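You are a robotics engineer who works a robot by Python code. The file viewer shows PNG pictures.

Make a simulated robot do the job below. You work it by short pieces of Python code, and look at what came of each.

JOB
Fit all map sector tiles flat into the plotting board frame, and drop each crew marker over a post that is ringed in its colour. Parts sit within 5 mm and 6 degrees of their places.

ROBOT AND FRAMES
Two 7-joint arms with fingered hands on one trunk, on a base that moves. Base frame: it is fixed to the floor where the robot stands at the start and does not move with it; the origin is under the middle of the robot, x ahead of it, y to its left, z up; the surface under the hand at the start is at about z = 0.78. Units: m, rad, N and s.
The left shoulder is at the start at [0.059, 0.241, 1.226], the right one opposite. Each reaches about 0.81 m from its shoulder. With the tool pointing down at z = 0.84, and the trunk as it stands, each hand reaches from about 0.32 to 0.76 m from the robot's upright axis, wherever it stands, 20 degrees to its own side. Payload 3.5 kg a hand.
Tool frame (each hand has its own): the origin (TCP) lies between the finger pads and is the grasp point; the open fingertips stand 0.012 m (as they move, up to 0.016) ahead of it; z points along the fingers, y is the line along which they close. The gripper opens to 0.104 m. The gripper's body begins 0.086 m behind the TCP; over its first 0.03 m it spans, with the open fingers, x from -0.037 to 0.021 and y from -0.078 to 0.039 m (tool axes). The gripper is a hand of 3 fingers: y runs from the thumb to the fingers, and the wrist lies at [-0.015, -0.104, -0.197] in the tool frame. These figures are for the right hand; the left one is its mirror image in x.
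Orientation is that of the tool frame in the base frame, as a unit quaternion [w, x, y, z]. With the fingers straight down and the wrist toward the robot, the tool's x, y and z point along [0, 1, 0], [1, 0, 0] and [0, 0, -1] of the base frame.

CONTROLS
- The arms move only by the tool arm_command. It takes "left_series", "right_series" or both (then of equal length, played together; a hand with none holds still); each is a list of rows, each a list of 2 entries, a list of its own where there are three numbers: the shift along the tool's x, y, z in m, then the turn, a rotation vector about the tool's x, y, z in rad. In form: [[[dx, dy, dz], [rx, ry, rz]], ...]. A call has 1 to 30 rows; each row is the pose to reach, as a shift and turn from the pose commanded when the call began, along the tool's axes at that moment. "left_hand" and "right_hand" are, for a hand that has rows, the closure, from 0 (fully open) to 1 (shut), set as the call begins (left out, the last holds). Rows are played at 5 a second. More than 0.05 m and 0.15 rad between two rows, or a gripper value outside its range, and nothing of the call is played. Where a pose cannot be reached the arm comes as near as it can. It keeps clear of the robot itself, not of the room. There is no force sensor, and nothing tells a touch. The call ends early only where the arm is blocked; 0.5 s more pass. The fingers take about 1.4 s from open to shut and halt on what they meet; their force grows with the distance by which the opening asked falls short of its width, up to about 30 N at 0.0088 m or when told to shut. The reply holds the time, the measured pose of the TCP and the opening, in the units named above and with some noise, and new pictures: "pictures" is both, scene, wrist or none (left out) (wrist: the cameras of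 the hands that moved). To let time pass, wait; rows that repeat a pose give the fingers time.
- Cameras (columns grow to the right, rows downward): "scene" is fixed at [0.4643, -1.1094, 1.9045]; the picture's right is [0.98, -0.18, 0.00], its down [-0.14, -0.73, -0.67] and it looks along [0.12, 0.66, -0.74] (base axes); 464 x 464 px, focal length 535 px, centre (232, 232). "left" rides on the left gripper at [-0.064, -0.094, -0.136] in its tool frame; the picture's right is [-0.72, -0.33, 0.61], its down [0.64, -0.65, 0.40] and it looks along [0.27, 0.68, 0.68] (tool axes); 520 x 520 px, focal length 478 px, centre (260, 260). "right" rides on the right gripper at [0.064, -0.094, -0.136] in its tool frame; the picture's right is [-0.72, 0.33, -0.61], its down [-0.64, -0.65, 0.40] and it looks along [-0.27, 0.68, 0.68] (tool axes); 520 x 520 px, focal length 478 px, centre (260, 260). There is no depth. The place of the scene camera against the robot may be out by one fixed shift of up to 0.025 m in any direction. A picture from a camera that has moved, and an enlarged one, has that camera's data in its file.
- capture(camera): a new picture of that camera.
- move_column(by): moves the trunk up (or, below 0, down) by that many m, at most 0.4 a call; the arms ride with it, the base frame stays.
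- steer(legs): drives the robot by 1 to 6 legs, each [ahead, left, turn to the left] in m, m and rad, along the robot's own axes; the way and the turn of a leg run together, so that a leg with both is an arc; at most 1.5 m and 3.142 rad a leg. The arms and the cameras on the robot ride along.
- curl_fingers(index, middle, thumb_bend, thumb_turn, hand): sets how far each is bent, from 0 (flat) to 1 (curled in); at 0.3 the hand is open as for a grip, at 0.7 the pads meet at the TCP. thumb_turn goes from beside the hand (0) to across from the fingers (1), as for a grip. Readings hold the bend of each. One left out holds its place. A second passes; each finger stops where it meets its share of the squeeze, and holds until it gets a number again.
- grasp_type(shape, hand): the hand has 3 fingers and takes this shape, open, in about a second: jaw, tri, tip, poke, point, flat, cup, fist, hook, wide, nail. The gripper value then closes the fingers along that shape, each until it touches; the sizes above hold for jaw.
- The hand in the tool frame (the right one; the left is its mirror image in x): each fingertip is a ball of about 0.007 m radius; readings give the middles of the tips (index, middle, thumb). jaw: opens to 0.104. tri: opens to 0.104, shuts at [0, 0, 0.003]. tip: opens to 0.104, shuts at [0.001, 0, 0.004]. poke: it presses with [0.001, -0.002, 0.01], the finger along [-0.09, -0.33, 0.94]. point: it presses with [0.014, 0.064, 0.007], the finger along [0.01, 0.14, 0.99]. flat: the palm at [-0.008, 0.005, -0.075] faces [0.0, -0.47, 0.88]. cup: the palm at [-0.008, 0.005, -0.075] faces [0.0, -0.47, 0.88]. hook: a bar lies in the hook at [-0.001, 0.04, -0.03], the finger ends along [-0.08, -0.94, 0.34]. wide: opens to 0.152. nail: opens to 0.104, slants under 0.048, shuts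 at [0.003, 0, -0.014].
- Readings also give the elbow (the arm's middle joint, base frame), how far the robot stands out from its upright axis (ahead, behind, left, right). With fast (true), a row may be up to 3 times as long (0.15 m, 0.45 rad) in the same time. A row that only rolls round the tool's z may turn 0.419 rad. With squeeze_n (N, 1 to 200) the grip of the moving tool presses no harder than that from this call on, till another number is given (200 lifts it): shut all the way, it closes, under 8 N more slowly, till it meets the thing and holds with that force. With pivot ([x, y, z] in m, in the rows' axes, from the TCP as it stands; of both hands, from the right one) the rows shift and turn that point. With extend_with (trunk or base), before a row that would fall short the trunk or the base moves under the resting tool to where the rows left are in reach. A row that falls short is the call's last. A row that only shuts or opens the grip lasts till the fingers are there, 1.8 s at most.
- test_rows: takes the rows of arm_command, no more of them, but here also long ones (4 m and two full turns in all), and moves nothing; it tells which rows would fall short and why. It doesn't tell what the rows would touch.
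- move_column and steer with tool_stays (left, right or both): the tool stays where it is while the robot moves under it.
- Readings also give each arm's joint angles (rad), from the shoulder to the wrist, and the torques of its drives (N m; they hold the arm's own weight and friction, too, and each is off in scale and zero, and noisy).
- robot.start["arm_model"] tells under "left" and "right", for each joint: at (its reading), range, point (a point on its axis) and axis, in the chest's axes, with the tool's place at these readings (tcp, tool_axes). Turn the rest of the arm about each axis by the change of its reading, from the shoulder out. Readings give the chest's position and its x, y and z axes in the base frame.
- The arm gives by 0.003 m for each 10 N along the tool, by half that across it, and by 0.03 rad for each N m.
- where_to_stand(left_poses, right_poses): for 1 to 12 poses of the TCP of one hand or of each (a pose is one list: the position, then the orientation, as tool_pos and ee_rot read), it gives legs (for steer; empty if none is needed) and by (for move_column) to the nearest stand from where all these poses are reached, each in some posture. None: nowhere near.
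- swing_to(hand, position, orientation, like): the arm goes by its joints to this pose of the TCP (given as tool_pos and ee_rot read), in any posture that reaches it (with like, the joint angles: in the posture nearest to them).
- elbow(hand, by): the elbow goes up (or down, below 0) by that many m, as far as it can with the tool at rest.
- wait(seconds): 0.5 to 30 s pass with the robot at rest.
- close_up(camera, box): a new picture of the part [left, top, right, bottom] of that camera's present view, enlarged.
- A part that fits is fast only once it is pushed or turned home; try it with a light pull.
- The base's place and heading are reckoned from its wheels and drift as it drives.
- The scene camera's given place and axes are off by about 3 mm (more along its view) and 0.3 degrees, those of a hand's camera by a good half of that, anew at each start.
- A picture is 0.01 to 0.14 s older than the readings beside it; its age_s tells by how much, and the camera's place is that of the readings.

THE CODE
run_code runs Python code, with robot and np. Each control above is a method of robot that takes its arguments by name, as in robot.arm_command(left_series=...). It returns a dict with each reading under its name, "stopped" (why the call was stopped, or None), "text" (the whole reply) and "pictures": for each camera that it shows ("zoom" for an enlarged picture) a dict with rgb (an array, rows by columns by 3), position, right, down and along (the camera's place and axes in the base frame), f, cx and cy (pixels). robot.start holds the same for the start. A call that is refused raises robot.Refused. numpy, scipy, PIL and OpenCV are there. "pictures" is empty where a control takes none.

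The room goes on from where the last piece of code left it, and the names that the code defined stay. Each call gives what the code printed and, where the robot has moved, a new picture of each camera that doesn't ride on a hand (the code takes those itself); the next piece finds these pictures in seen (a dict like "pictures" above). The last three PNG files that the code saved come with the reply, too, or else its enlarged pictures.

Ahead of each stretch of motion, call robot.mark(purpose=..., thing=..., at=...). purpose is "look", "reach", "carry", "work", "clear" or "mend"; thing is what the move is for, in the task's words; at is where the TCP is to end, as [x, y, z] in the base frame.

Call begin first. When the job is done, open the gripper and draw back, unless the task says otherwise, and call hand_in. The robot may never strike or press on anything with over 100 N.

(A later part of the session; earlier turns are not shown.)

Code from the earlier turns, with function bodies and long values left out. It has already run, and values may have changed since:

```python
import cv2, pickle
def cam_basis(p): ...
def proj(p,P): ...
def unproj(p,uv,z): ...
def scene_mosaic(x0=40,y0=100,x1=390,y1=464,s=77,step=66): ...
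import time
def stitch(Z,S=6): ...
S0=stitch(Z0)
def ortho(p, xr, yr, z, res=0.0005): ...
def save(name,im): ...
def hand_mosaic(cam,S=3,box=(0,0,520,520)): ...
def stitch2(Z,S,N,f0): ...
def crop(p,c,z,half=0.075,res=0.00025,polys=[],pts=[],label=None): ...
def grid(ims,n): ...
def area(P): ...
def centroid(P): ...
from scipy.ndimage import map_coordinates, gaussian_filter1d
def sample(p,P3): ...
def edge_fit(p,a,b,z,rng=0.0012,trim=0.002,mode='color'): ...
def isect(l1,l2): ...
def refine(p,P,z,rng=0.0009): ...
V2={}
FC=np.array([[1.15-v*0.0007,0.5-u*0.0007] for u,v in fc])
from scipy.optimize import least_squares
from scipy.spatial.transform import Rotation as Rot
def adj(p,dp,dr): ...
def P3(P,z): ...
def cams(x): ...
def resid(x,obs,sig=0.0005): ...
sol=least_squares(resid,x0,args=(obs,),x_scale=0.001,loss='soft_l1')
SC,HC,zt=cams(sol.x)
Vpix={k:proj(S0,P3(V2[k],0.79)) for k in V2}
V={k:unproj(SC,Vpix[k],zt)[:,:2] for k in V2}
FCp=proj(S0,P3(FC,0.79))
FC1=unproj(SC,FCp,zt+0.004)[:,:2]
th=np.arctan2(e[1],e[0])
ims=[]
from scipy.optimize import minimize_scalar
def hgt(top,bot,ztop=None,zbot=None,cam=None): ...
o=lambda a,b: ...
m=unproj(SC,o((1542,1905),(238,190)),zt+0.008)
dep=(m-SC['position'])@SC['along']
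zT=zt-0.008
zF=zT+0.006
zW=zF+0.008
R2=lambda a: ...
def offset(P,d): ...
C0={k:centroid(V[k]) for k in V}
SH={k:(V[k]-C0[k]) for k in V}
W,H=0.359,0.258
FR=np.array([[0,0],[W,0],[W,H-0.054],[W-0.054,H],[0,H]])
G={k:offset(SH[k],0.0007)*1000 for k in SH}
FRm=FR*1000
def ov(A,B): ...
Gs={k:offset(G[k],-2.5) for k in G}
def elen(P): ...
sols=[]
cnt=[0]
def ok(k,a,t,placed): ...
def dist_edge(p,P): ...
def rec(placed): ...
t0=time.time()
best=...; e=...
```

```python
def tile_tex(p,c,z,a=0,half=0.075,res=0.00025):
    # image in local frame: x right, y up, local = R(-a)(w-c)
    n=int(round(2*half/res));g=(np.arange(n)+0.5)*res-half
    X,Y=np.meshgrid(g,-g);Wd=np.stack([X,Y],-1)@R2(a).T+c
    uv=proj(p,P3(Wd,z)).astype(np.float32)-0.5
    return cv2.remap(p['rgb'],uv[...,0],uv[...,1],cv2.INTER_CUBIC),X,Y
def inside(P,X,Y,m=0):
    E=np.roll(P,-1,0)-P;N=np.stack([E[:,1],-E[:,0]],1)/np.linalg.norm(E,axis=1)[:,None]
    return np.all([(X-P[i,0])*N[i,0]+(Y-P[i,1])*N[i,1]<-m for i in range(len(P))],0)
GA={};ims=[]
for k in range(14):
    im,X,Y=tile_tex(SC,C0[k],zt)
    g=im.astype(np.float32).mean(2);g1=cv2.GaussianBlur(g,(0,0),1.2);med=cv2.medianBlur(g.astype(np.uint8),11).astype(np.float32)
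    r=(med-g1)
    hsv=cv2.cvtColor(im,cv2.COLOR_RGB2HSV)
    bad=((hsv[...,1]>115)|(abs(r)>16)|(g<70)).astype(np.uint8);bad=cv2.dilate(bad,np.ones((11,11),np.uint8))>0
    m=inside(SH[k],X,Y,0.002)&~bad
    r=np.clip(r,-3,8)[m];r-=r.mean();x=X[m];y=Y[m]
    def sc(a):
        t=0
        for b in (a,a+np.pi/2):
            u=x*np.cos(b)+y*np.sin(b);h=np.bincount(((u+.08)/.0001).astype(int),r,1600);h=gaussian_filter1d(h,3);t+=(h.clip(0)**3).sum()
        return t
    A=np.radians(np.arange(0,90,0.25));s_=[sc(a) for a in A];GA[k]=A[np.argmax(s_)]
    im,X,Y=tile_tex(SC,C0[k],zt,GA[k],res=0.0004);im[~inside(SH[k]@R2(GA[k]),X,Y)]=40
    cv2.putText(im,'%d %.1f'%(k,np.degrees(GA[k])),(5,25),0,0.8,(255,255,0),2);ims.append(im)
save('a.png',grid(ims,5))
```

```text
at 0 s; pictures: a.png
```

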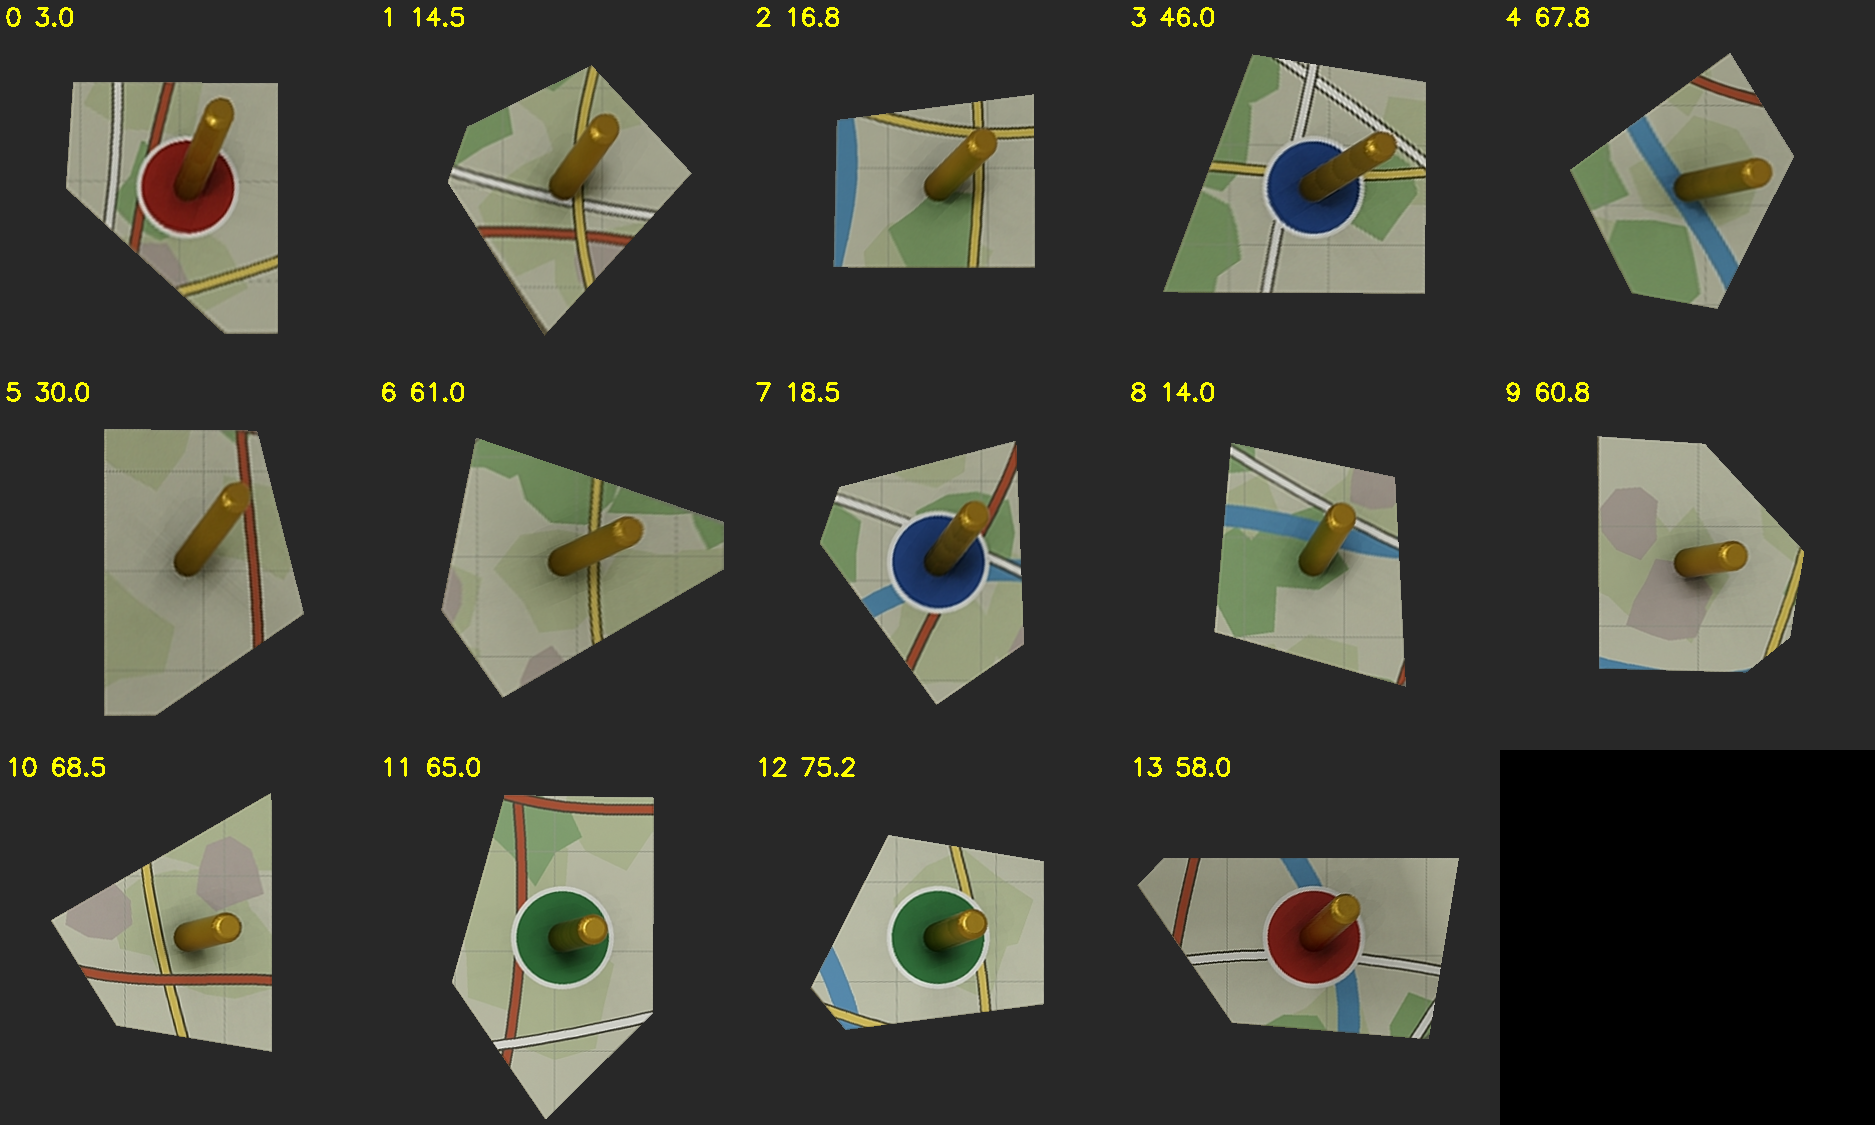

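```python
PH={}
for k in range(14):
    im,X,Y=tile_tex(SC,C0[k],zt,GA[k])
    g=im.astype(np.float32).mean(2);g1=cv2.GaussianBlur(g,(0,0),1.2);med=cv2.medianBlur(g.astype(np.uint8),11).astype(np.float32)
    r=(med-g1);hsv=cv2.cvtColor(im,cv2.COLOR_RGB2HSV)
    bad=((hsv[...,1]>115)|(abs(r)>16)|(g<70)).astype(np.uint8);bad=cv2.dilate(bad,np.ones((11,11),np.uint8))>0
    m=inside(SH[k]@R2(GA[k]),X,Y,0.002)&~bad
    r=np.clip(r,-3,8)[m];r-=r.mean();ph=[]
    for u in (X[m],Y[m]):
        h=np.bincount((((u%0.04))/.0001).astype(int)%400,r,400);h=gaussian_filter1d(h,3,mode='wrap');ph.append((h.argmax()+.5)*0.1)
    PH[k]=np.array(ph)
print({k:np.round(PH[k],1) for k in PH})
def run_cover(gx,gy,W=360,H=258,tl=60):
    xs=np.arange(2,W,4.);ys=np.arange(2,H,4.);X,Y=np.meshgrid(xs,ys)
    cands={}
    for k in range(14):
        cands[k]=[]
        for q in range(4):
            P=1000*SH[k]@R2(GA[k])@R2(q*np.pi/2).T;ph=R2(q*np.pi/2)@PH[k]
            for i in range(-1,11):
                for j in range(-1,9):
                    t=np.array([gx+40*i,gy+40*j])-ph;Q=P+t
                    if Q[:,0].min()<-3 or Q[:,1].min()<-3 or Q[:,0].max()>W+3 or Q[:,1].max()>H+3: continue
                    bits=lambda m:int.from_bytes(np.packbits(m.ravel()).tobytes(),'big')
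                    cands[k].append((q,t,bits(inside(Q,X,Y,1.8)),bits(inside(Q,X,Y,-3.5))))
    return cands,bits(np.ones_like(X,bool)),X,Y
def solve(cands,X,Y,tl=40):
    t0=time.time();out=[]
    bits=lambda m:int.from_bytes(np.packbits(m.ravel()).tobytes(),'big')
    need=bits((X+Y)<(360+258-62))
    def rec(cs,cov,pl):
        if time.time()-t0>tl or len(out)>3: return
        if not cs: out.append(dict(pl));return
        un=need&~cov
        if not un: return
        allc=0
        for k in cs:
            if not cs[k]: return
            for c in cs[k]: allc|=c[3]
        if un&~allc: return
        b=1<<(un.bit_length()-1)
        for k in cs:
            for c in cs[k]:
                if c[3]&b:
                    pl[k]=c[:2]
                    rec({j:[d for d in cs[j] if not d[2]&c[2]] for j in cs if j!=k},cov|c[3],pl);del pl[k]
    rec(cands,0,{});return out,time.time()-t0
for gx,gy in [(0,0),(0,18),(20,0),(20,18)]:
    cands,_,X,Y=run_cover(gx,gy);out,dt=solve(cands,X,Y);print(gx,gy,len(out),round(dt,1))
    if out: SOL=out[0];print(SOL)
```

```text
{0: array([37.1,  2.4]), 1: array([16. , 39.8]), 2: array([20.2,  7.8]), 3: array([ 6.6, 17. ]), 4: array([ 7.4, 32.8]), 5: array([ 6.4, 36.6]), 6: array([5.9, 2.4]), 7: array([17.6, 32.6]), 8: array([12.8, 10. ]), 9: array([ 4.4, 14.4]), 10: array([14.8, 24.6]), 11: array([36.8, 34.4]), 12: array([23.6, 22.2]), 13: array([ 5.8, 32.8])}
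0 0 0 0.0
0 18 1 0.0
{2: (3, array([32.25, 38.25])), 12: (3, array([97.75, 41.55])), 10: (3, array([175.45,  32.85])), 6: (3, array([237.65,  63.85])), 3: (0, array([313.35,  41.05])), 4: (3, array([127.25, 105.35])), 9: (0, array([ 35.65, 123.55])), 13: (3, array([327.25, 143.75])), 7: (0, array([182.45, 145.35])), 8: (2, array([252.75, 148.05])), 1: (2, array([ 95.95, 177.85])), 0: (1, array([ 42.45, 220.95])), 5: (3, array([163.45, 224.45])), 11: (1, array([274.45, 221.15]))}
20 0 0 0.0
20 18 0 0.0
at 0 s; pictures: none, as the robot has not moved
```

```python
def draw_layout(LAY,res=0.0003,W=0.36,H=0.258):
    xs=np.arange(-0.01,W+0.01,res);ys=np.arange(H+0.01,-0.01,-res);X,Y=np.meshgrid(xs,ys);out=np.zeros(X.shape+(3,),np.uint8)
    cnt=np.zeros(X.shape,int)
    for k,(a,t) in LAY.items():
        L=(np.stack([X,Y],-1)-t)@R2(a)
        m=inside(SH[k],L[...,0],L[...,1]);uv=proj(SC,P3(L+C0[k],zt)).astype(np.float32)-.5
        im=cv2.remap(SC['rgb'],uv[...,0],uv[...,1],cv2.INTER_CUBIC);out[m]=im[m];cnt+=m
    out[cnt>1]=(255,0,255)
    f=lambda P:np.stack([(P[...,0]+0.01)/res,(H+0.01-P[...,1])/res],-1)
    for k,(a,t) in LAY.items(): cv2.putText(out,str(k),tuple(f(t+[-.01,-.015]).astype(int)),0,1,(0,0,0),3)
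    cv2.polylines(out,[f(np.array([[0,0],[W,0],[W,H-.054],[W-.054,H],[0,H]])).astype(np.int32)],True,(255,255,0),1)
    return out
LAY={k:(q*np.pi/2-GA[k],t/1000) for k,(q,t) in SOL.items()}
save('a.png',draw_layout(LAY))
```

```text
at 0 s; pictures: a.png
```

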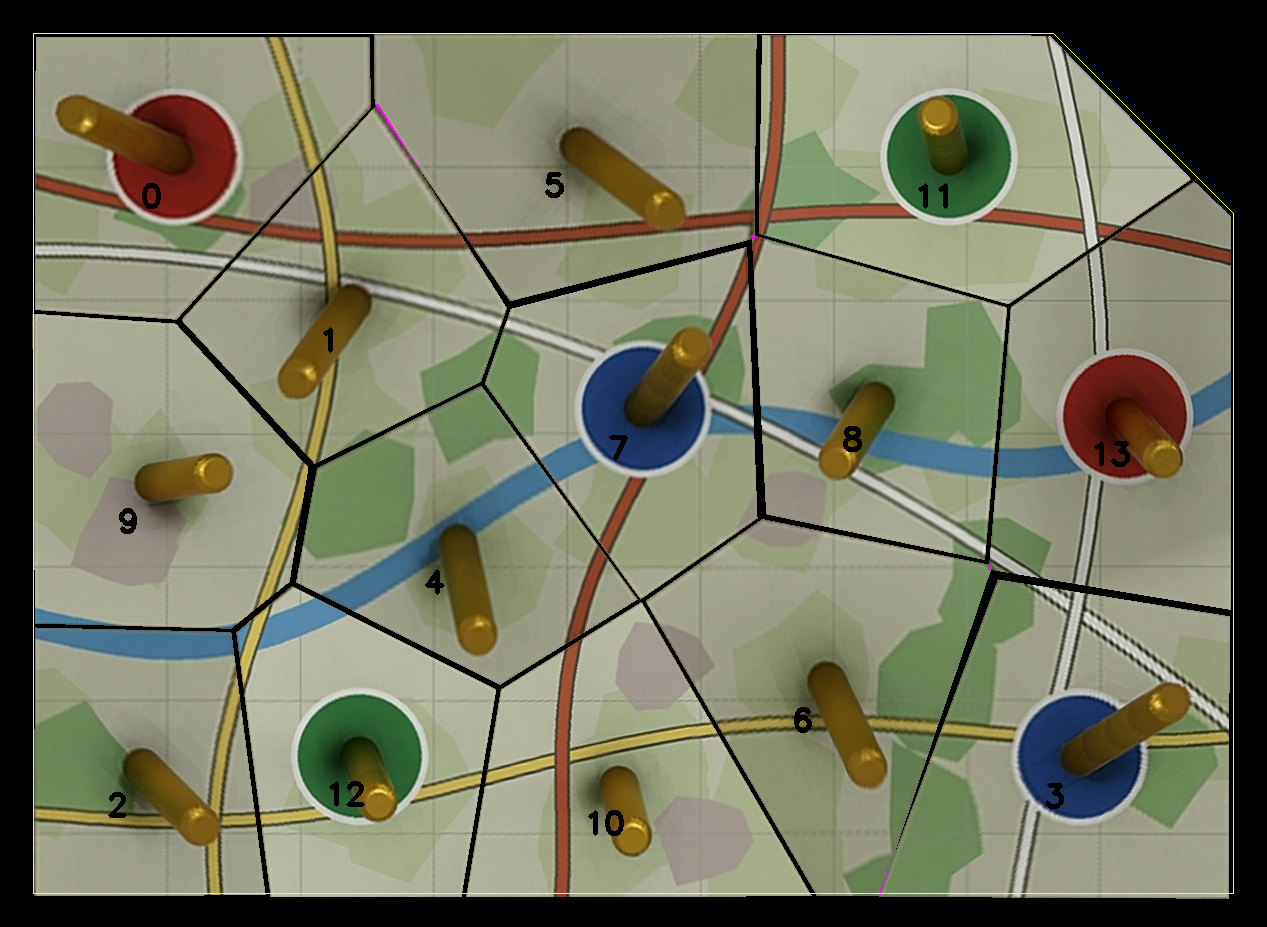

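```python
O=FC1[4]+R2(th)@np.array([0.0003,-0.0003])
toF=lambda w:(np.asarray(w)[...,:2]-O)@R2(th)
frF=lambda f:np.asarray(f)@R2(th).T+O
wrap=lambda a:(a+np.pi)%(2*np.pi)-np.pi
for k in range(14): print(k,np.round(C0[k],3),np.round(toF(C0[k]),3),'->',np.round(frF(LAY[k][1]),3),round(np.degrees(wrap(LAY[k][0]+th)),1))
k_=1830/1792
MK={}
for nm,uv in dict(g1=(1031,471),r1=(1121,493),g2=(1359,608),b1=(1079,1307),r2=(1131,1532),b2=(280,1898)).items():
    MK[nm]=unproj(SC,np.array([480,600])+k_*np.array(uv),zT+0.0165)[:2];print(nm,np.round(MK[nm],3),np.round(toF(MK[nm]),3))
for nm,uv in dict(nl=(620,107),fl=(1783,245),nr=(0,1550),fr=(1757,2050),r=(0,2000)).items():
    print(nm,np.round(toF(unproj(SC,np.array([480,600])+k_*np.array(uv),zT)),3))
print('robot',toF([0,0]))
def Rdown(yaw): return Rot.from_euler('z',yaw).as_matrix()@np.array([[0,1,0],[1,0,0],[0,0,-1.]])
def quat(R):
    q=Rot.from_matrix(R).as_quat();return [q[3],q[0],q[1],q[2]]
def mat(q): return Rot.from_quat([q[1],q[2],q[3],q[0]]).as_matrix()
pose=lambda p,yaw:[float(v) for v in list(p)+quat(Rdown(yaw))]
for k in (0,2,1):
    r=robot.where_to_stand(left_poses=[pose([*C0[k],0.81],0)]);print(k,r['text'])
r=robot.close_up(camera='scene',box=[0,130,300,430]);z=r['pictures']['zoom']
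r2=robot.close_up(camera='scene',box=[0,0,250,250])
save('a.png',np.hstack([z['rgb'],r2['pictures']['zoom']['rgb']]))
```

```text
0 [0.976 0.246] [-0.31   0.375] -> [ 0.702 -0.023] -24.8
1 [0.943 0.083] [-0.146  0.405] -> [ 0.642 -0.057] 53.7
2 [ 1.012 -0.115] [0.012 0.543] -> [0.536 0.054] 141.4
3 [0.8   0.291] [-0.286  0.195] -> [ 0.434 -0.208] -157.8
4 [0.703 0.147] [-0.116  0.159] -> [ 0.563 -0.059] 90.4
5 [0.644 0.34 ] [-0.273  0.032] -> [ 0.66  -0.137] 128.2
6 [0.568 0.197] [-0.112  0.015] -> [ 0.484 -0.146] 97.2
7 [ 0.835 -0.1  ] [0.064 0.373] -> [ 0.58  -0.125] -130.3
8 [ 0.778 -0.204] [0.182 0.359] -> [ 0.556 -0.191] 54.2
9 [ 0.76  -0.338] [0.313 0.392] -> [0.614 0.019] -172.6
10 [ 0.57  -0.396] [0.438 0.237] -> [ 0.478 -0.077] 89.7
11 [ 0.577 -0.545] [0.573 0.3  ] -> [ 0.616 -0.239] -86.8
12 [ 0.405 -0.435] [0.536 0.098] -> [ 0.515 -0.008] 82.9
13 [ 0.346 -0.341] [0.47  0.009] -> [ 0.524 -0.259] 100.2
g1 [0.78  0.099] [-0.1    0.248]
r1 [0.823 0.074] [-0.093  0.297]
g2 [ 0.921 -0.032] [-0.031  0.427]
b1 [ 0.689 -0.409] [0.406 0.353]
r2 [ 0.686 -0.515] [0.505 0.389]
b2 [ 0.347 -0.601] [0.71  0.107]
nl [-0.393 -0.053]
fl [-0.392  0.639]
nr [ 0.59  -0.053]
fr [0.656 0.637]
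r [0.76  0.015]
robot [ 0.28203134 -0.43924514]
0 legs: [[0.375, 0.15, 0.0]]
by: -0.1
2 legs: [[0.225, 0.0, 0.0], [0.0, 0.0, -1.047]]
by: -0.1
1 legs: [[0.3, 0.0, 0.0], [0.0, 0.0, -0.262]]
by: -0.1
at 0 s; pictures: scene, a.png
```

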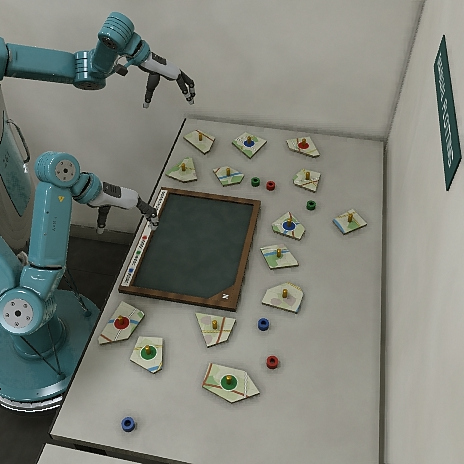

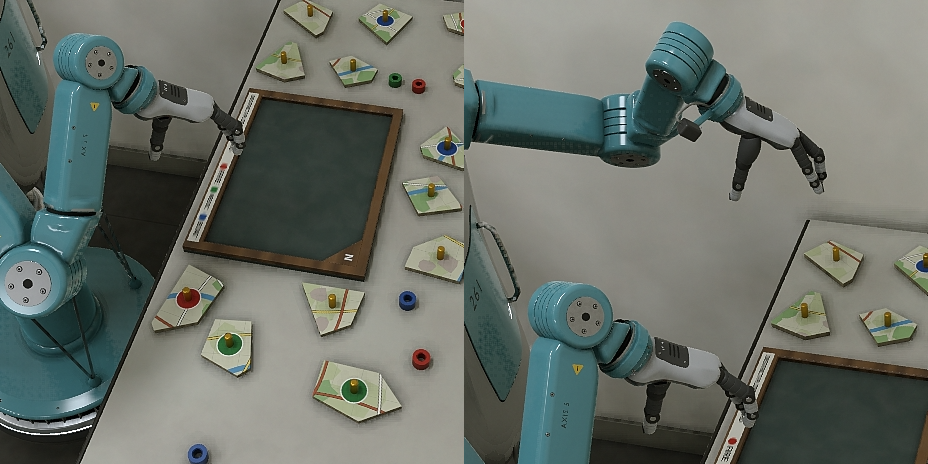

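```python
AM=robot.start['arm_model']
def rod(a,t):
    t=np.asarray(t)[...,None,None];K=np.array([[0,-a[2],a[1]],[a[2],0,-a[0]],[-a[1],a[0],0]])
    return np.eye(3)+np.sin(t)*K+(1-np.cos(t))*(K@K)
class Arm:
    def __init__(s,h):
        m=AM[h];s.h=h;s.q0=np.array(m['at']);s.lim=np.array(m['range']);s.p=np.array(m['point']);a=np.array(m['axis']);s.a=a/np.linalg.norm(a,axis=1)[:,None]
        s.t=np.array(m['tcp']);U,_,Vt=np.linalg.svd(np.array(m['tool_axes']).T);s.R=U@Vt
    def fk(s,q):
        q=np.atleast_2d(q);n=len(q);R=np.tile(np.eye(3),(n,1,1));t=np.zeros((n,3));ps=[];ax=[]
        for i in range(7):
            p=R@s.p[i]+t;ps.append(p);ax.append(R@s.a[i])
            R=R@rod(s.a[i],q[:,i]-s.q0[i]);t=p-R@s.p[i]
        return R@s.t+t,R@s.R,np.stack(ps,1),np.stack(ax,1)
    def ik(s,P,Rt,q,it=60,mg=0.0,qn=None):
        q=np.array(np.atleast_2d(q),float);lo=s.lim[:,0]+mg;hi=s.lim[:,1]-mg
        for _ in range(it):
            p,R,ps,ax=s.fk(q)
            er=Rot.from_matrix(Rt@R.transpose(0,2,1)).as_rotvec()
            e=np.concatenate([P-p,0.25*er],1)
            J=np.concatenate([np.cross(ax,p[:,None]-ps),0.25*ax],2).transpose(0,2,1)
            n=np.linalg.norm(e,axis=1,keepdims=True);e=e*np.minimum(1,0.1/np.maximum(n,1e-9))
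            def step(J): return (J.transpose(0,2,1)@np.linalg.solve(J@J.transpose(0,2,1)+1e-4*np.eye(6),e[...,None]))[...,0]
            d=step(J);blk=((q<=lo+1e-6)&(d<0))|((q>=hi-1e-6)&(d>0))
            d=step(J*(~blk)[:,None,:]);d=d*np.minimum(1,0.4/np.maximum(abs(d).max(1,keepdims=True),1e-9))
            q=np.clip(q+d,lo,hi)
        p,R,ps,ax=s.fk(q);er=Rot.from_matrix(Rt@R.transpose(0,2,1)).as_rotvec()
        return q,np.linalg.norm(np.concatenate([P-p,0.25*er],1),axis=1)
ARM={h:Arm(h) for h in ('left','right')}
st=robot.start
CP=np.array(st['chest position']);CR=np.array(st['chest axes']).T
for h in ARM:
    p,R,ps,ax=ARM[h].fk(st[h+'_joint angles']);print(CP+CR@p[0],st[h+'_tool_pos']);print(np.round(CP+ps[0]@CR.T,3))
    p,R,ps,ax=ARM[h].fk(np.zeros(7));print(np.round(ps[0],3),np.round(ax[0],2),p)
def rows_to(cur_p,cur_R,wps):
    return [[[float(v) for v in cur_R.T@(np.array(p)-cur_p)],[float(v) for v in Rot.from_matrix(cur_R.T@R).as_rotvec()]] for p,R in wps]
pl=np.array(st['left_tool_pos']);Rl=mat(st['left_ee_rot'])
for x in (0.7,0.76,0.8,0.85,0.9,1.0):
    r=robot.test_rows(left_series=rows_to(pl,Rl,[([x,0.2,0.81],Rdown(0))]));print(x,r['text'])
print(r.keys())
```

```text
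[0.53797566 0.10503802 1.10903547] [0.5388, 0.1059, 1.1095]
[[0.059 0.173 1.226]
 [0.059 0.24  1.226]
 [0.138 0.262 1.186]
 [0.335 0.296 1.112]
 [0.385 0.241 1.169]
 [0.433 0.12  1.306]
 [0.467 0.12  1.262]]
[[ 0.02   0.174  0.   ]
 [ 0.02   0.24   0.   ]
 [ 0.02   0.241 -0.09 ]
 [ 0.049  0.241 -0.302]
 [ 0.02   0.24  -0.391]
 [ 0.02   0.24  -0.58 ]
 [ 0.02   0.24  -0.635]] [[ 0. -1.  0.]
 [ 1.  0.  0.]
 [-0.  0.  1.]
 [ 0. -1.  0.]
 [-0.  0.  1.]
 [ 0. -1.  0.]
 [-0. -0.  1.]] [[-0.01519146  0.22532733 -0.80024195]]
[ 0.39686355 -0.25587637  1.04100006] [0.3973, -0.257, 1.0413]
[[ 0.059 -0.174  1.226]
 [ 0.059 -0.241  1.226]
 [ 0.091 -0.302  1.167]
 [ 0.191 -0.44   1.039]
 [ 0.243 -0.391  1.101]
 [ 0.293 -0.271  1.238]
 [ 0.326 -0.271  1.194]]
[[ 0.02  -0.174  0.   ]
 [ 0.02  -0.24   0.   ]
 [ 0.02  -0.24  -0.09 ]
 [ 0.049 -0.241 -0.302]
 [ 0.02  -0.241 -0.391]
 [ 0.02  -0.241 -0.58 ]
 [ 0.02  -0.241 -0.635]] [[ 0. -1.  0.]
 [-1.  0. -0.]
 [ 0.  0. -1.]
 [ 0. -1.  0.]
 [ 0. -0. -1.]
 [ 0. -1.  0.]
 [ 0. -0. -1.]] [[-0.01527281 -0.22541086 -0.80031266]]
0.7 every row is in reach
left fingertips at the last pose, as now bent (base frame): [[0.757, 0.194, 0.807], [0.758, 0.211, 0.806], [0.64, 0.2, 0.808]]
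0.76 left hand would fall short: row 1 (row 1: the arm is stretched; short by 0.068 m and 0.0 rad; the last pose is in reach with the trunk moved by -0.2 m; with extend_with the robot looks for a place from which the rows are in reach)
left fingertips at the last pose, as now bent (base frame): [[0.817, 0.195, 0.807], [0.818, 0.212, 0.806], [0.7, 0.2, 0.808]]
0.8 left hand would fall short: row 1 (row 1: the arm is stretched; short by 0.112 m and 0.0 rad; the last pose is in reach with the trunk moved by -0.3 m; with extend_with the robot looks for a place from which the rows are in reach)
left fingertips at the last pose, as now bent (base frame): [[0.857, 0.195, 0.807], [0.858, 0.212, 0.806], [0.74, 0.2, 0.808]]
0.85 left hand would fall short: row 1 (row 1: the arm is stretched; short by 0.164 m and 0.0 rad; the last pose is in reach with the trunk moved by -0.3 m; with extend_with the robot looks for a place from which the rows are in reach)
left fingertips at the last pose, as now bent (base frame): [[0.907, 0.195, 0.807], [0.908, 0.212, 0.806], [0.79, 0.2, 0.808]]
0.9 left hand would fall short: row 1 (row 1: the arm is stretched; short by 0.215 m and 0.0 rad; no clear posture reaches the last pose from here; it does with the base 0.1 m ahead and 0.0 to the left and the trunk moved by -0.3; with extend_with the robot looks for a place from which the rows are in reach)
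left fingertips at the last pose, as now bent (base frame): [[0.957, 0.195, 0.807], [0.958, 0.212, 0.806], [0.84, 0.201, 0.808]]
1.0 left hand would fall short: row 1 (row 1: the arm is stretched; short by 0.314 m and 0.0 rad; no clear posture reaches the last pose from here; it does with the base 0.2 m ahead and 0.0 to the left and the trunk moved by -0.3; with extend_with the robot looks for a place from which the rows are in reach)
left fingertips at the last pose, as now bent (base frame): [[1.057, 0.195, 0.807], [1.058, 0.212, 0.806], [0.94, 0.201, 0.808]]
dict_keys(['stopped', 'text', 'left hand would fall short', 'left fingertips at the last pose, as now bent (base frame)', 'pictures'])
at 0 s; pictures: scene
```

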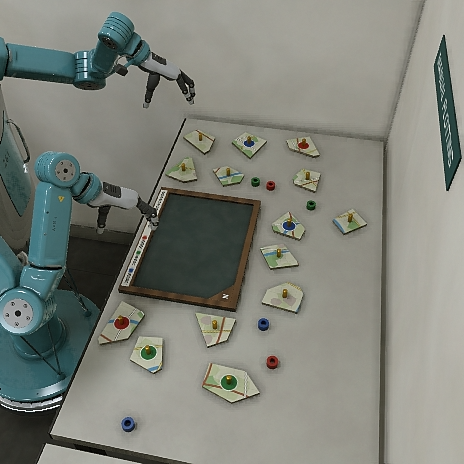

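```python
Zb=[]
for y in (0,140,280):
    for x in (0,):
        Zb.append(robot.close_up(camera='scene',box=[x,y,x+154,y+154])['pictures']['zoom'])
Zb.append(robot.close_up(camera='scene',box=[0,310,154,464])['pictures']['zoom'])
B=stitch(Zb,3)
B.update({k:SC[k] for k in ['position','right','down','along']})
im=B['rgb'][:,:462].copy()
for z,rs in [(0.0,[.24]),(0.2,[.24]),(0.4,[.1]),(0.6,[.1]),(0.78,[.1,.2]),(1.0,[.1,.2]),(1.2,[.2])]:
    for r_ in rs:
        a=np.linspace(0,2*np.pi,60);P=np.stack([r_*np.cos(a),r_*np.sin(a),a*0+z],1)
        cv2.polylines(im,[proj(B,P).astype(np.int32)],False,(255,0,255) if z!=0.78 else (255,255,0),1)
save('a.png',np.hstack([(255*(B['rgb'][:,:462]/255.)**0.7).astype(np.uint8),im]))
```

```text
at 0 s; pictures: a.png
```

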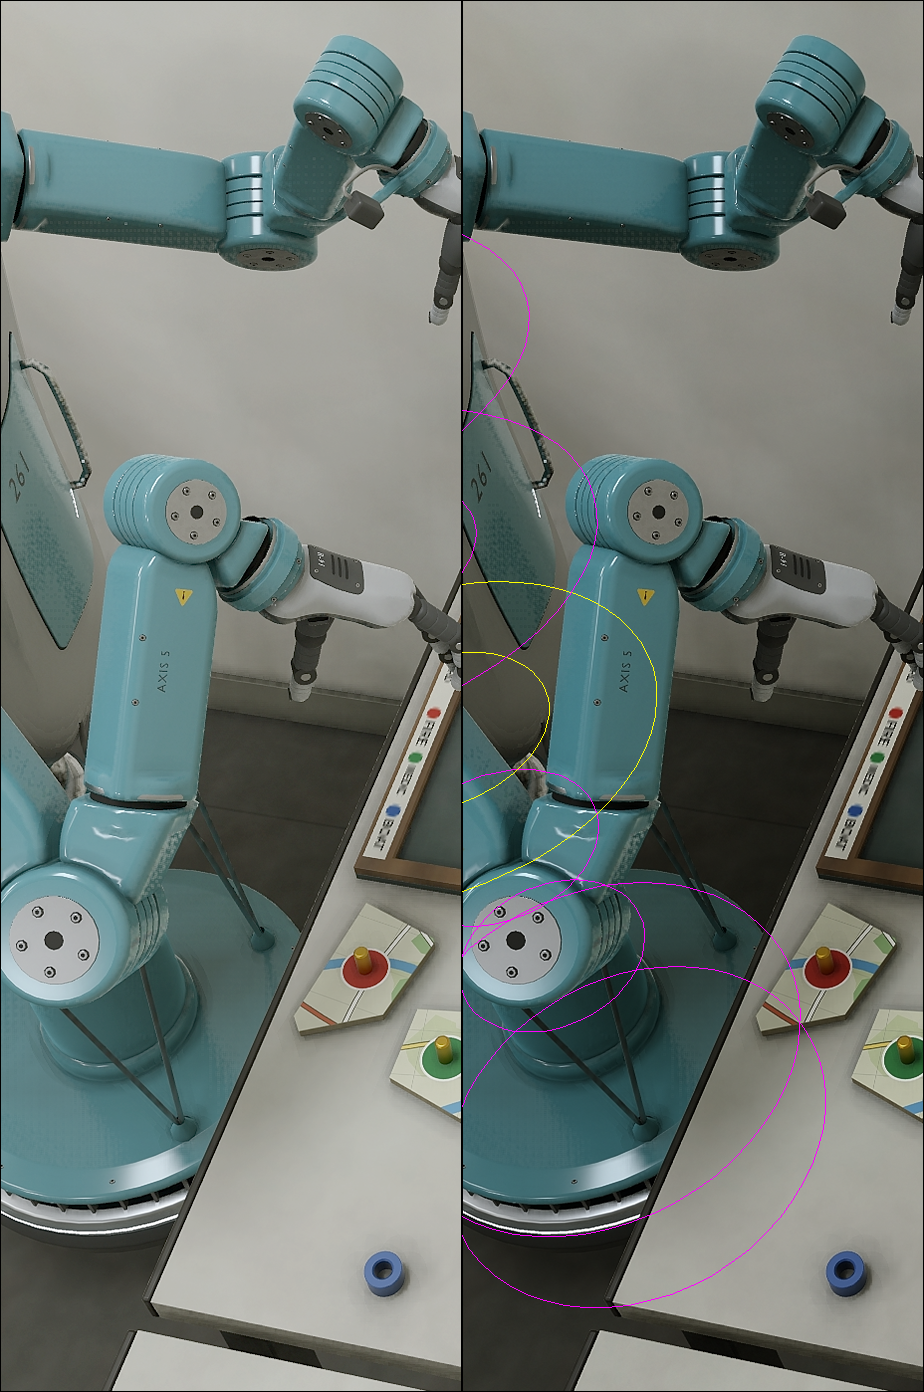

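```python
pr=np.array(st['right_tool_pos']);Rr=mat(st['right_ee_rot'])
t0=time.time()
wp=[([0.45,0.1,0.95],Rdown(0))]+[([0.45,0.1,0.95],Rdown(np.radians(a))) for a in range(-10,-250,-10)]
r=robot.test_rows(left_series=rows_to(pl,Rl,wp));print(r['text'],time.time()-t0)
wp=[([0.45,0.1,0.95],Rdown(0))]+[([0.45,0.1,0.95],Rdown(np.radians(a))) for a in range(10,250,10)]
r=robot.test_rows(left_series=rows_to(pl,Rl,wp));print(r['text'],time.time()-t0)
# wall: baseboard foot at floor, and wall corner
for uv in [(215/3,708/3),(395/3,733/3)]:
    print(toF(unproj(SC,np.array(uv)*6,0.0)))
for uv in [(215/3,675/3),(395/3,700/3)]:
    print(toF(unproj(SC,np.array(uv)*6,0.08)))
```

```text
left hand would fall short: row 20, 21, 22, 23, 24, 25 (row 20: joint 3, 7 at its end (1 is at the shoulder); short by 0.001 m and 0.908 rad; another posture of the arm reaches the last pose; with extend_with the robot looks for a place from which the rows are in reach)
left fingertips at the last pose, as now bent (base frame): [[0.425, 0.153, 0.947], [0.41, 0.145, 0.946], [0.479, 0.049, 0.948]] 2.078073740005493
left hand would fall short: row 14, 15, 16, 17, 18, 19 (row 14: joint 3, 7 at its end (1 is at the shoulder); short by 0.002 m and 0.175 rad; another posture of the arm reaches the last pose; with extend_with the robot looks for a place from which the rows are in reach)
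left fingertips at the last pose, as now bent (base frame): [[0.415, 0.052, 0.947], [0.429, 0.043, 0.946], [0.479, 0.151, 0.948]] 3.4099020957946777
[-0.41159119 -0.67541199]
[-0.41628074 -0.37505718]
[-0.41282894 -0.65697284]
[-0.41646474 -0.36339275]
at 0 s; pictures: scene
```

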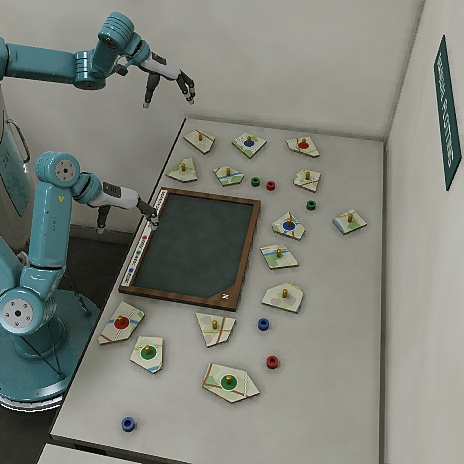

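```python
def lay_polys(LAY,SH): return {k:SH[k]@R2(a).T+t for k,(a,t) in LAY.items()}
PL=lay_polys(LAY,SH)
pairs=[];walls=[]
FRl=np.array([[0,-.001],[.36,-.001],[.36,.204],[.306,.258],[0,.258]])
for k,P in PL.items():
    for i in range(len(P)):
        a,b=P[i],P[(i+1)%len(P)];f=False
        for j,Q in PL.items():
            if j==k: continue
            for e in range(len(Q)):
                c,d=Q[e],Q[(e+1)%len(Q)]
                if np.linalg.norm(a-d)<0.006 and np.linalg.norm(b-c)<0.006:
                    f=True
                    if k<j: pairs.append((k,i,j,e))
        for w in range(5):
            c,d=FRl[w],FRl[(w+1)%5];n=R2(-np.pi/2)@(d-c)/np.linalg.norm(d-c)
            if abs((a-c)@n)<0.003 and abs((b-c)@n)<0.003: walls.append((k,i,w));f=True
        if not f: print('free',k,i)
print(len(pairs),walls)
def nrm(a,b): d=b-a;return np.array([d[1],-d[0]])/np.linalg.norm(d)
def fit_layout(SH,LAY,W=None,H=None):
    def un(x): return {k:(x[3*k],x[3*k+1:3*k+3]) for k in range(14)}
    def res(x):
        P=lay_polys(un(x),SH);g,W_,H_,c=x[42:46];r=[]
        for k,i,j,e in pairs:
            a,b=P[k][i],P[k][(i+1)%len(P[k])];c_,d=P[j][e],P[j][(e+1)%len(P[j])]
            n=(nrm(a,b)-nrm(c_,d))/2;r+=[(d-a)@n-g,(c_-b)@n-g]
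        for k,i,w in walls:
            for p in (P[k][i],P[k][(i+1)%len(P[k])]):
                r.append([p[1],W_-p[0],(W_+H_-c-p[0]-p[1])/2**.5,H_-p[1],p[0]][w])
        return np.array(r)*1000
    x0=np.r_[np.concatenate([np.r_[LAY[k][0],LAY[k][1]] for k in range(14)]),0.001,0.36,0.258,0.054]
    s=least_squares(res,x0,loss='soft_l1',f_scale=0.2,x_scale=0.001);J=s.jac;cov=np.linalg.pinv(J.T@J)*np.mean(s.fun**2)*2
    return un(s.x),s.x[42:],np.sqrt(np.diag(cov))[42:],s.fun
LAY2,par,sd,fun=fit_layout(SH,LAY);print(par*1000,sd*1000);print(np.round(fun,1))
print({k:np.round(np.degrees(wrap(LAY2[k][0]-LAY[k][0])),2) for k in LAY})
# frame profiles: mean colour across each wall, from the scene camera, unprojected at the frame's top
zF=zT+0.007;zW=zT+0.016
import matplotlib
```

```text
26 [(2, 1, 4), (2, 2, 0), (12, 4, 0), (10, 3, 0), (6, 4, 0), (3, 2, 0), (3, 3, 1), (9, 1, 4), (13, 0, 1), (13, 1, 2), (0, 3, 3), (0, 4, 4), (5, 1, 3), (11, 0, 3), (11, 4, 2)]
[  1.28078287 358.72538156 258.53025677  54.79115928] [0.67688577 2.33160841 1.47074504 0.95400033]
[-0.   0.2 -0.   0.   0.1 -0.   0.  -0.2  0.1 -0.1  0.1 -0.1 -0.2  0.7
  0.9 -0.8 -0.  -0.1 -0.   0.1  0.6 -0.1 -0.   0.   0.2 -0.3  0.8 -0.2
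  0.2 -0.1  0.  -0.2 -0.  -0.1  0.  -0.1  0.5 -2.2 -0.2  0.2 -0.   0.2
  0.  -0.3  0.  -0.  -0.1  0.1  0.5 -0.2  0.  -0.   0.2 -0.1  0.   0.2
  0.  -0.   0.  -0.2  0.  -0.1 -0.   0.  -0.1  0.1 -0.1  0.5  0.  -0.
 -0.1  0.3 -0.1  0.1 -0.1 -0.1  0.1 -0.  -0.1  0.   0.1 -0.2]
{2: np.float64(-0.14), 12: np.float64(-0.15), 10: np.float64(-0.29), 6: np.float64(-0.55), 3: np.float64(0.34), 4: np.float64(-0.24), 9: np.float64(-0.12), 13: np.float64(0.03), 7: np.float64(0.13), 8: np.float64(0.07), 1: np.float64(0.03), 0: np.float64(0.14), 5: np.float64(-0.07), 11: np.float64(0.17)}
Traceback (most recent call last):
  File "code19", line 39, in <module>
    import matplotlib
ModuleNotFoundError: No module named 'matplotlib'
at 0 s; pictures: none, as the robot has not moved
```

```python
def strip(p,a,b,z,wd=0.012,n=24,res=0.00005):
    # rows: segments along the wall (averaged), cols: outward offset
    a=frF(a);b=frF(b);nn=nrm(a,b);s=np.linspace(0,1,n*12);o=np.arange(-wd,wd*2,res)
    P=a+s[:,None,None]*(b-a)+o[None,:,None]*nn
    uv=proj(p,P3(P,z)).astype(np.float32)-.5
    I=cv2.remap(p['rgb'].astype(np.float32),uv[...,0],uv[...,1],cv2.INTER_CUBIC)
    return I.reshape(n,12,-1,3).mean(1),o
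W0,H0=0.3585,0.2585
segs={'v0':([.02,0],[.10,0]),'v0b':([.23,0],[.34,0]),'uW':([W0,.02],[W0,.19]),'diag':([W0-.008,H0-.047],[W0-.047,H0-.008]),'vH':([.29,H0],[.02,H0]),'u0':([0,.24],[0,.02])}
ims=[]
def show_strip(nm,I,o):
    im=(255*(I.clip(0,255)/255)**0.5).astype(np.uint8);im=cv2.resize(im,(im.shape[1]*2,90),interpolation=cv2.INTER_NEAREST)
    for m in range(-12,24):
        x=int((m/1000-o[0])/0.00005*2);cv2.line(im,(x,0),(x,14 if m%5==0 else 6),(255,255,0) if m else (255,0,0),1)
    cv2.putText(im,nm,(5,60),0,0.7,(255,255,255),2);return im
for nm,(a,b) in segs.items():
    I,o_=strip(SC,np.array(a),np.array(b),zW);ims.append(show_strip(nm,I,o_))
for nm,(a,b) in {'R vH':([.29,H0],[.02,H0]),'R diag':segs['diag'],'R uW':segs['uW'],'R u0':([0,.25],[0,.20])}.items():
    I,o_=strip(HC['R'],np.array(a),np.array(b),zW);ims.append(show_strip(nm,I,o_))
for nm,(a,b) in {'L vH':([.07,H0],[.01,H0]),'L u0':([0,.25],[0,.05])}.items():
    I,o_=strip(HC['L'],np.array(a),np.array(b),zW);ims.append(show_strip(nm,I,o_))
save('a.png',np.vstack(ims))
print(toF(SC['position']),toF(HC['R']['position']),toF(HC['L']['position']))
```

```text
[1.12524035 0.41722837] [ 0.34708071 -0.08591669] [ 0.07859076 -0.0429738 ]
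at 0 s; pictures: a.png
```

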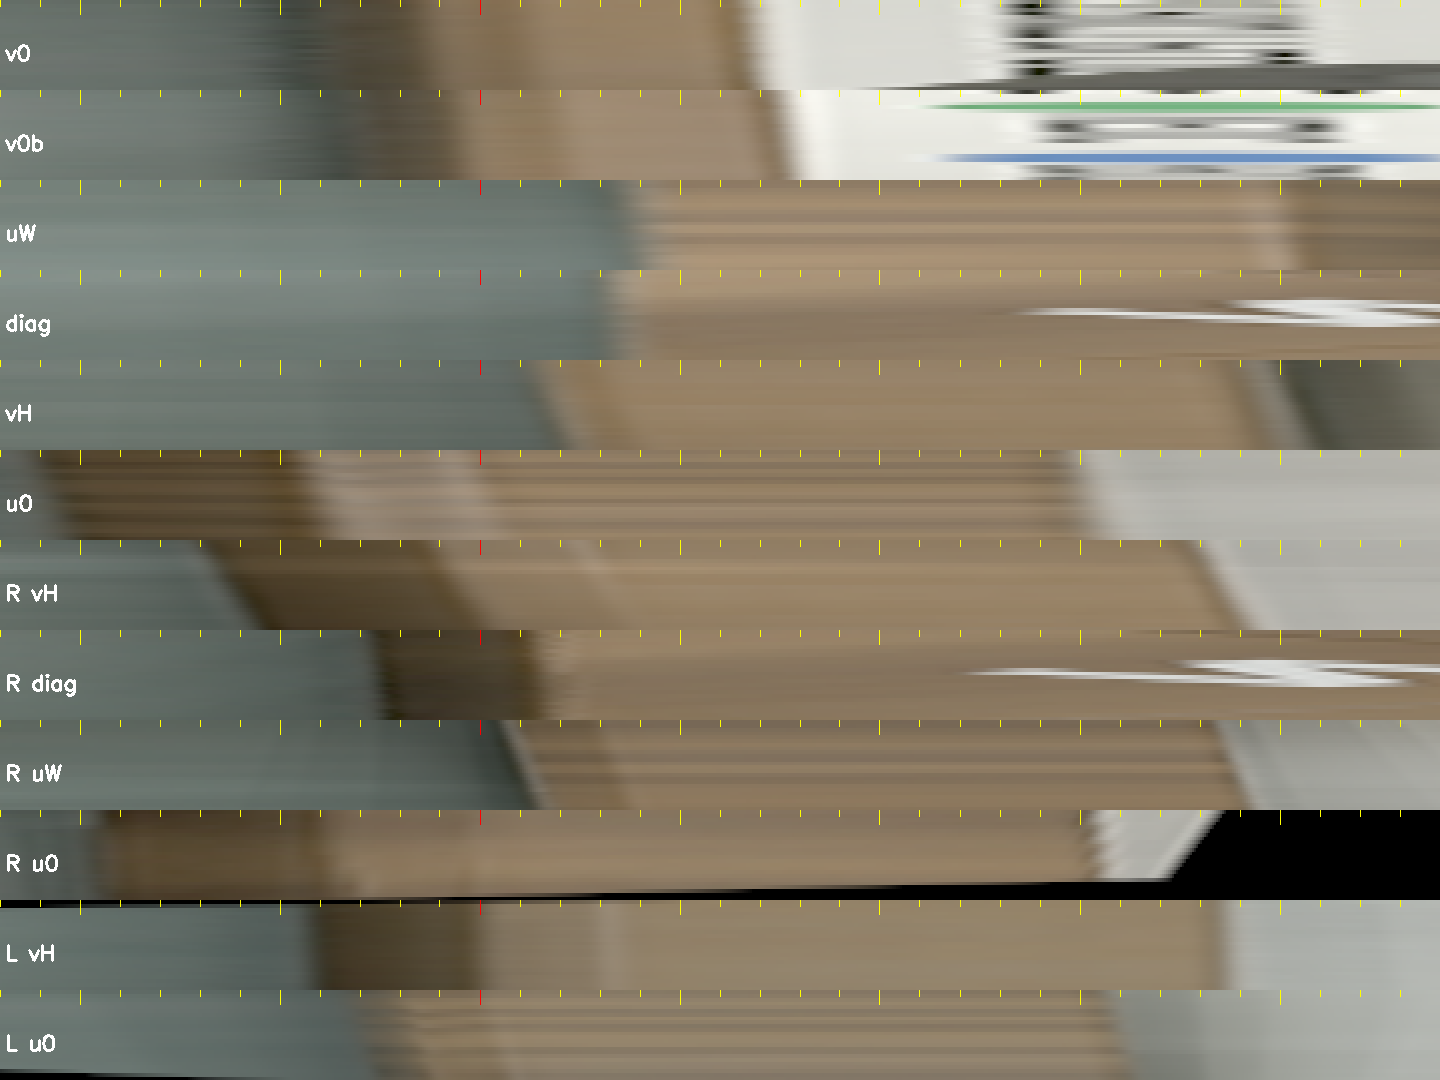

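```python
p0_,R0_,_,_=ARM['left'].fk(np.zeros(7));TW=p0_[0]-np.array([0.02,0.2405,-0.580]);RT0=R0_[0]
SHo=np.array([0.02,0.2405,0.]);Eo=np.array([0.029,0,-0.302]);Fo=np.array([-0.029,0,-0.278])
print(RT0.T@TW)
My=np.diag([1,-1,1.]);Mx=np.diag([-1,1,1.])
LIM=ARM['left'].lim
def aik(h,p,R,psi):
    # p (N,3), R (N,3,3) in chest frame; psi (M,) swivel (0 = elbow down, + = outward); returns q (N,M,7), elbow, wrist, ok
    p=np.atleast_2d(p);R=R.reshape(-1,3,3)
    if h=='right': p=p@My;R=My@R@Mx
    Rw=R@RT0.T;Wp=p-Rw@TW;d=Wp-SHo;L=np.linalg.norm(d,axis=1)
    l1,l2=np.linalg.norm(Eo),np.linalg.norm(Fo);a0=np.arctan2(.029,.302)+np.arctan2(.029,.278)
    c=(L**2-l1**2-l2**2)/(2*l1*l2);ok=abs(c)<1;q4=np.arccos(c.clip(-1,1))+a0
    R4=rod([0,-1,0],q4);w=Eo+R4@Fo;w/=np.linalg.norm(w,axis=1)[:,None]
    ey=np.array([0,1.,0]);b=np.cross(ey,w);sg=np.sign((b*Eo).sum(1))[:,None];b=b*sg
    B0=np.stack([w,b,np.cross(w,b)],2)
    n=d/L[:,None];dn=np.array([-0.35,0,-1.]);e1=dn-(n@dn)[:,None]*n;e1/=np.linalg.norm(e1,axis=1)[:,None];e2=np.cross(n,e1)
    e=np.cos(psi)[None,:,None]*e1[:,None]+np.sin(psi)[None,:,None]*e2[:,None];nn=np.broadcast_to(n[:,None],e.shape)
    Rs=np.stack([nn,e,np.cross(nn,e)],3)@B0.transpose(0,2,1)[:,None]
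    z=Rs[...,2];q2=np.arcsin((-z[...,1]).clip(-1,1));q1=np.arctan2(-z[...,0],z[...,2])
    M=(rod([0,-1,0],q1)@rod([1,0,0],q2)).swapaxes(-1,-2)@Rs;q3=np.arctan2(M[...,1,0],M[...,0,0])
    M=(Rs@R4[:,None]).swapaxes(-1,-2)@Rw[:,None]
    q6=-np.arccos(M[...,2,2].clip(-1,1));q5=np.arctan2(M[...,1,2],M[...,0,2]);q7=np.arctan2(M[...,2,1],-M[...,2,0])
    q=np.stack([q1,q2,q3,np.broadcast_to(q4[:,None],q1.shape),q5,q6,q7],-1)
    El=SHo+Rs@Eo
    if h=='right': El=El@My;Wp=Wp@My
    return q,El,Wp,ok
PSI=np.radians(np.arange(-60,150,5.))
for h in ARM:
    q,El,Wp,ok=aik(h,CR.T@(np.array(st[h+'_tool_pos'])-CP),CR.T@mat(st[h+'_ee_rot']),PSI)
    i=np.abs(q[0]-st[h+'_joint angles']).sum(1).argmin();print(np.degrees(PSI[i]),np.round(q[0,i],2),st[h+'_joint angles'],CP+CR@El[0,i])
def comfort(h,P,yaw,stand,ret=False,wall=True):
    # P (N,3) in frame coords (u,v,z); yaw: hand direction from +v (ccw), stand=(u,v,heading from +v, by)
    P=np.atleast_2d(P);yaw=np.broadcast_to(yaw,len(P));hd=stand[2]+np.pi/2
    b=np.c_[(P[:,:2]-stand[:2])@R2(hd),P[:,2]];R=rod([0,0,1],yaw-stand[2])@Rdown(0)
    cp=CP+[0,0,stand[3]]
    q,El,Wp,ok=aik(h,(b-cp)@CR,CR.T@R,PSI)
    mg=np.minimum(q-LIM[:,0],LIM[:,1]-q);mg[...,3]=np.minimum((q[...,3]-0.35),(LIM[3,1]-q[...,3])*2);mg[...,5]=np.minimum(mg[...,5],-q[...,5]-0.0)
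    m=mg.min(-1)
    Eb=cp+El@CR.T;Wb=cp+Wp@CR.T
    m=np.minimum(m,(Eb[...,2]-0.88)*5)
    m=np.minimum(m,(np.hypot(El[...,0]/1.0,El[...,1])-0.22)*5)
    m=np.minimum(m,((np.hypot(Wb[:,0],Wb[:,1]*0.8)-0.24)*5)[:,None])
    Eu=(Eb[...,:2]@R2(hd).T+stand[:2])[...,0];Wu=(Wb[...,:2]@R2(hd).T+stand[:2])[...,0]
    if wall: m=np.minimum(m,np.minimum((Eu+0.41-0.075)*5,((Wu+0.41-0.075)*5)[:,None]))
    m[~ok]=-1
    if ret: return m,q,Eb
    return m.max(1)
Y=np.radians(np.arange(-200,201,10))
for P in [(0.18,0.13),(0.03,0.04),(0.33,0.22)]:
  for h in ARM:
    m=comfort(h,np.tile([*P,0.82],(len(Y),1)),Y,np.array([0.15,-0.30,0.0,0]));print(P,h,''.join('#' if v>0.3 else '+' if v>0.1 else '-' if v>0 else ' ' for v in m)+'|')
```

```text
[-0.01516295  0.10441865  0.19708373]
50.0 [ 1.22  0.25 -0.67  1.82  0.52 -2.01  0.79] [1.213, 0.244, -0.665, 1.824, 0.511, -2.009, 0.785] [0.33540652 0.29699712 1.11311799]
40.0 [ 0.61  0.76 -0.21  2.51  0.77 -1.99  0.79] [0.602, 0.74, -0.206, 2.51, 0.756, -2.005, 0.773] [ 0.19090768 -0.44348545  1.04248692]
(0.18, 0.13) left     +###################++++--          +|
(0.18, 0.13) right ###++++-  --+++########################++|
(0.03, 0.04) left #################+++-----+- --++#########|
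(0.03, 0.04) right +-              --+----+++#########++-   |
(0.33, 0.22) left              --++--                      |
(0.33, 0.22) right        ++++######################+       |
at 0 s; pictures: none, as the robot has not moved
```

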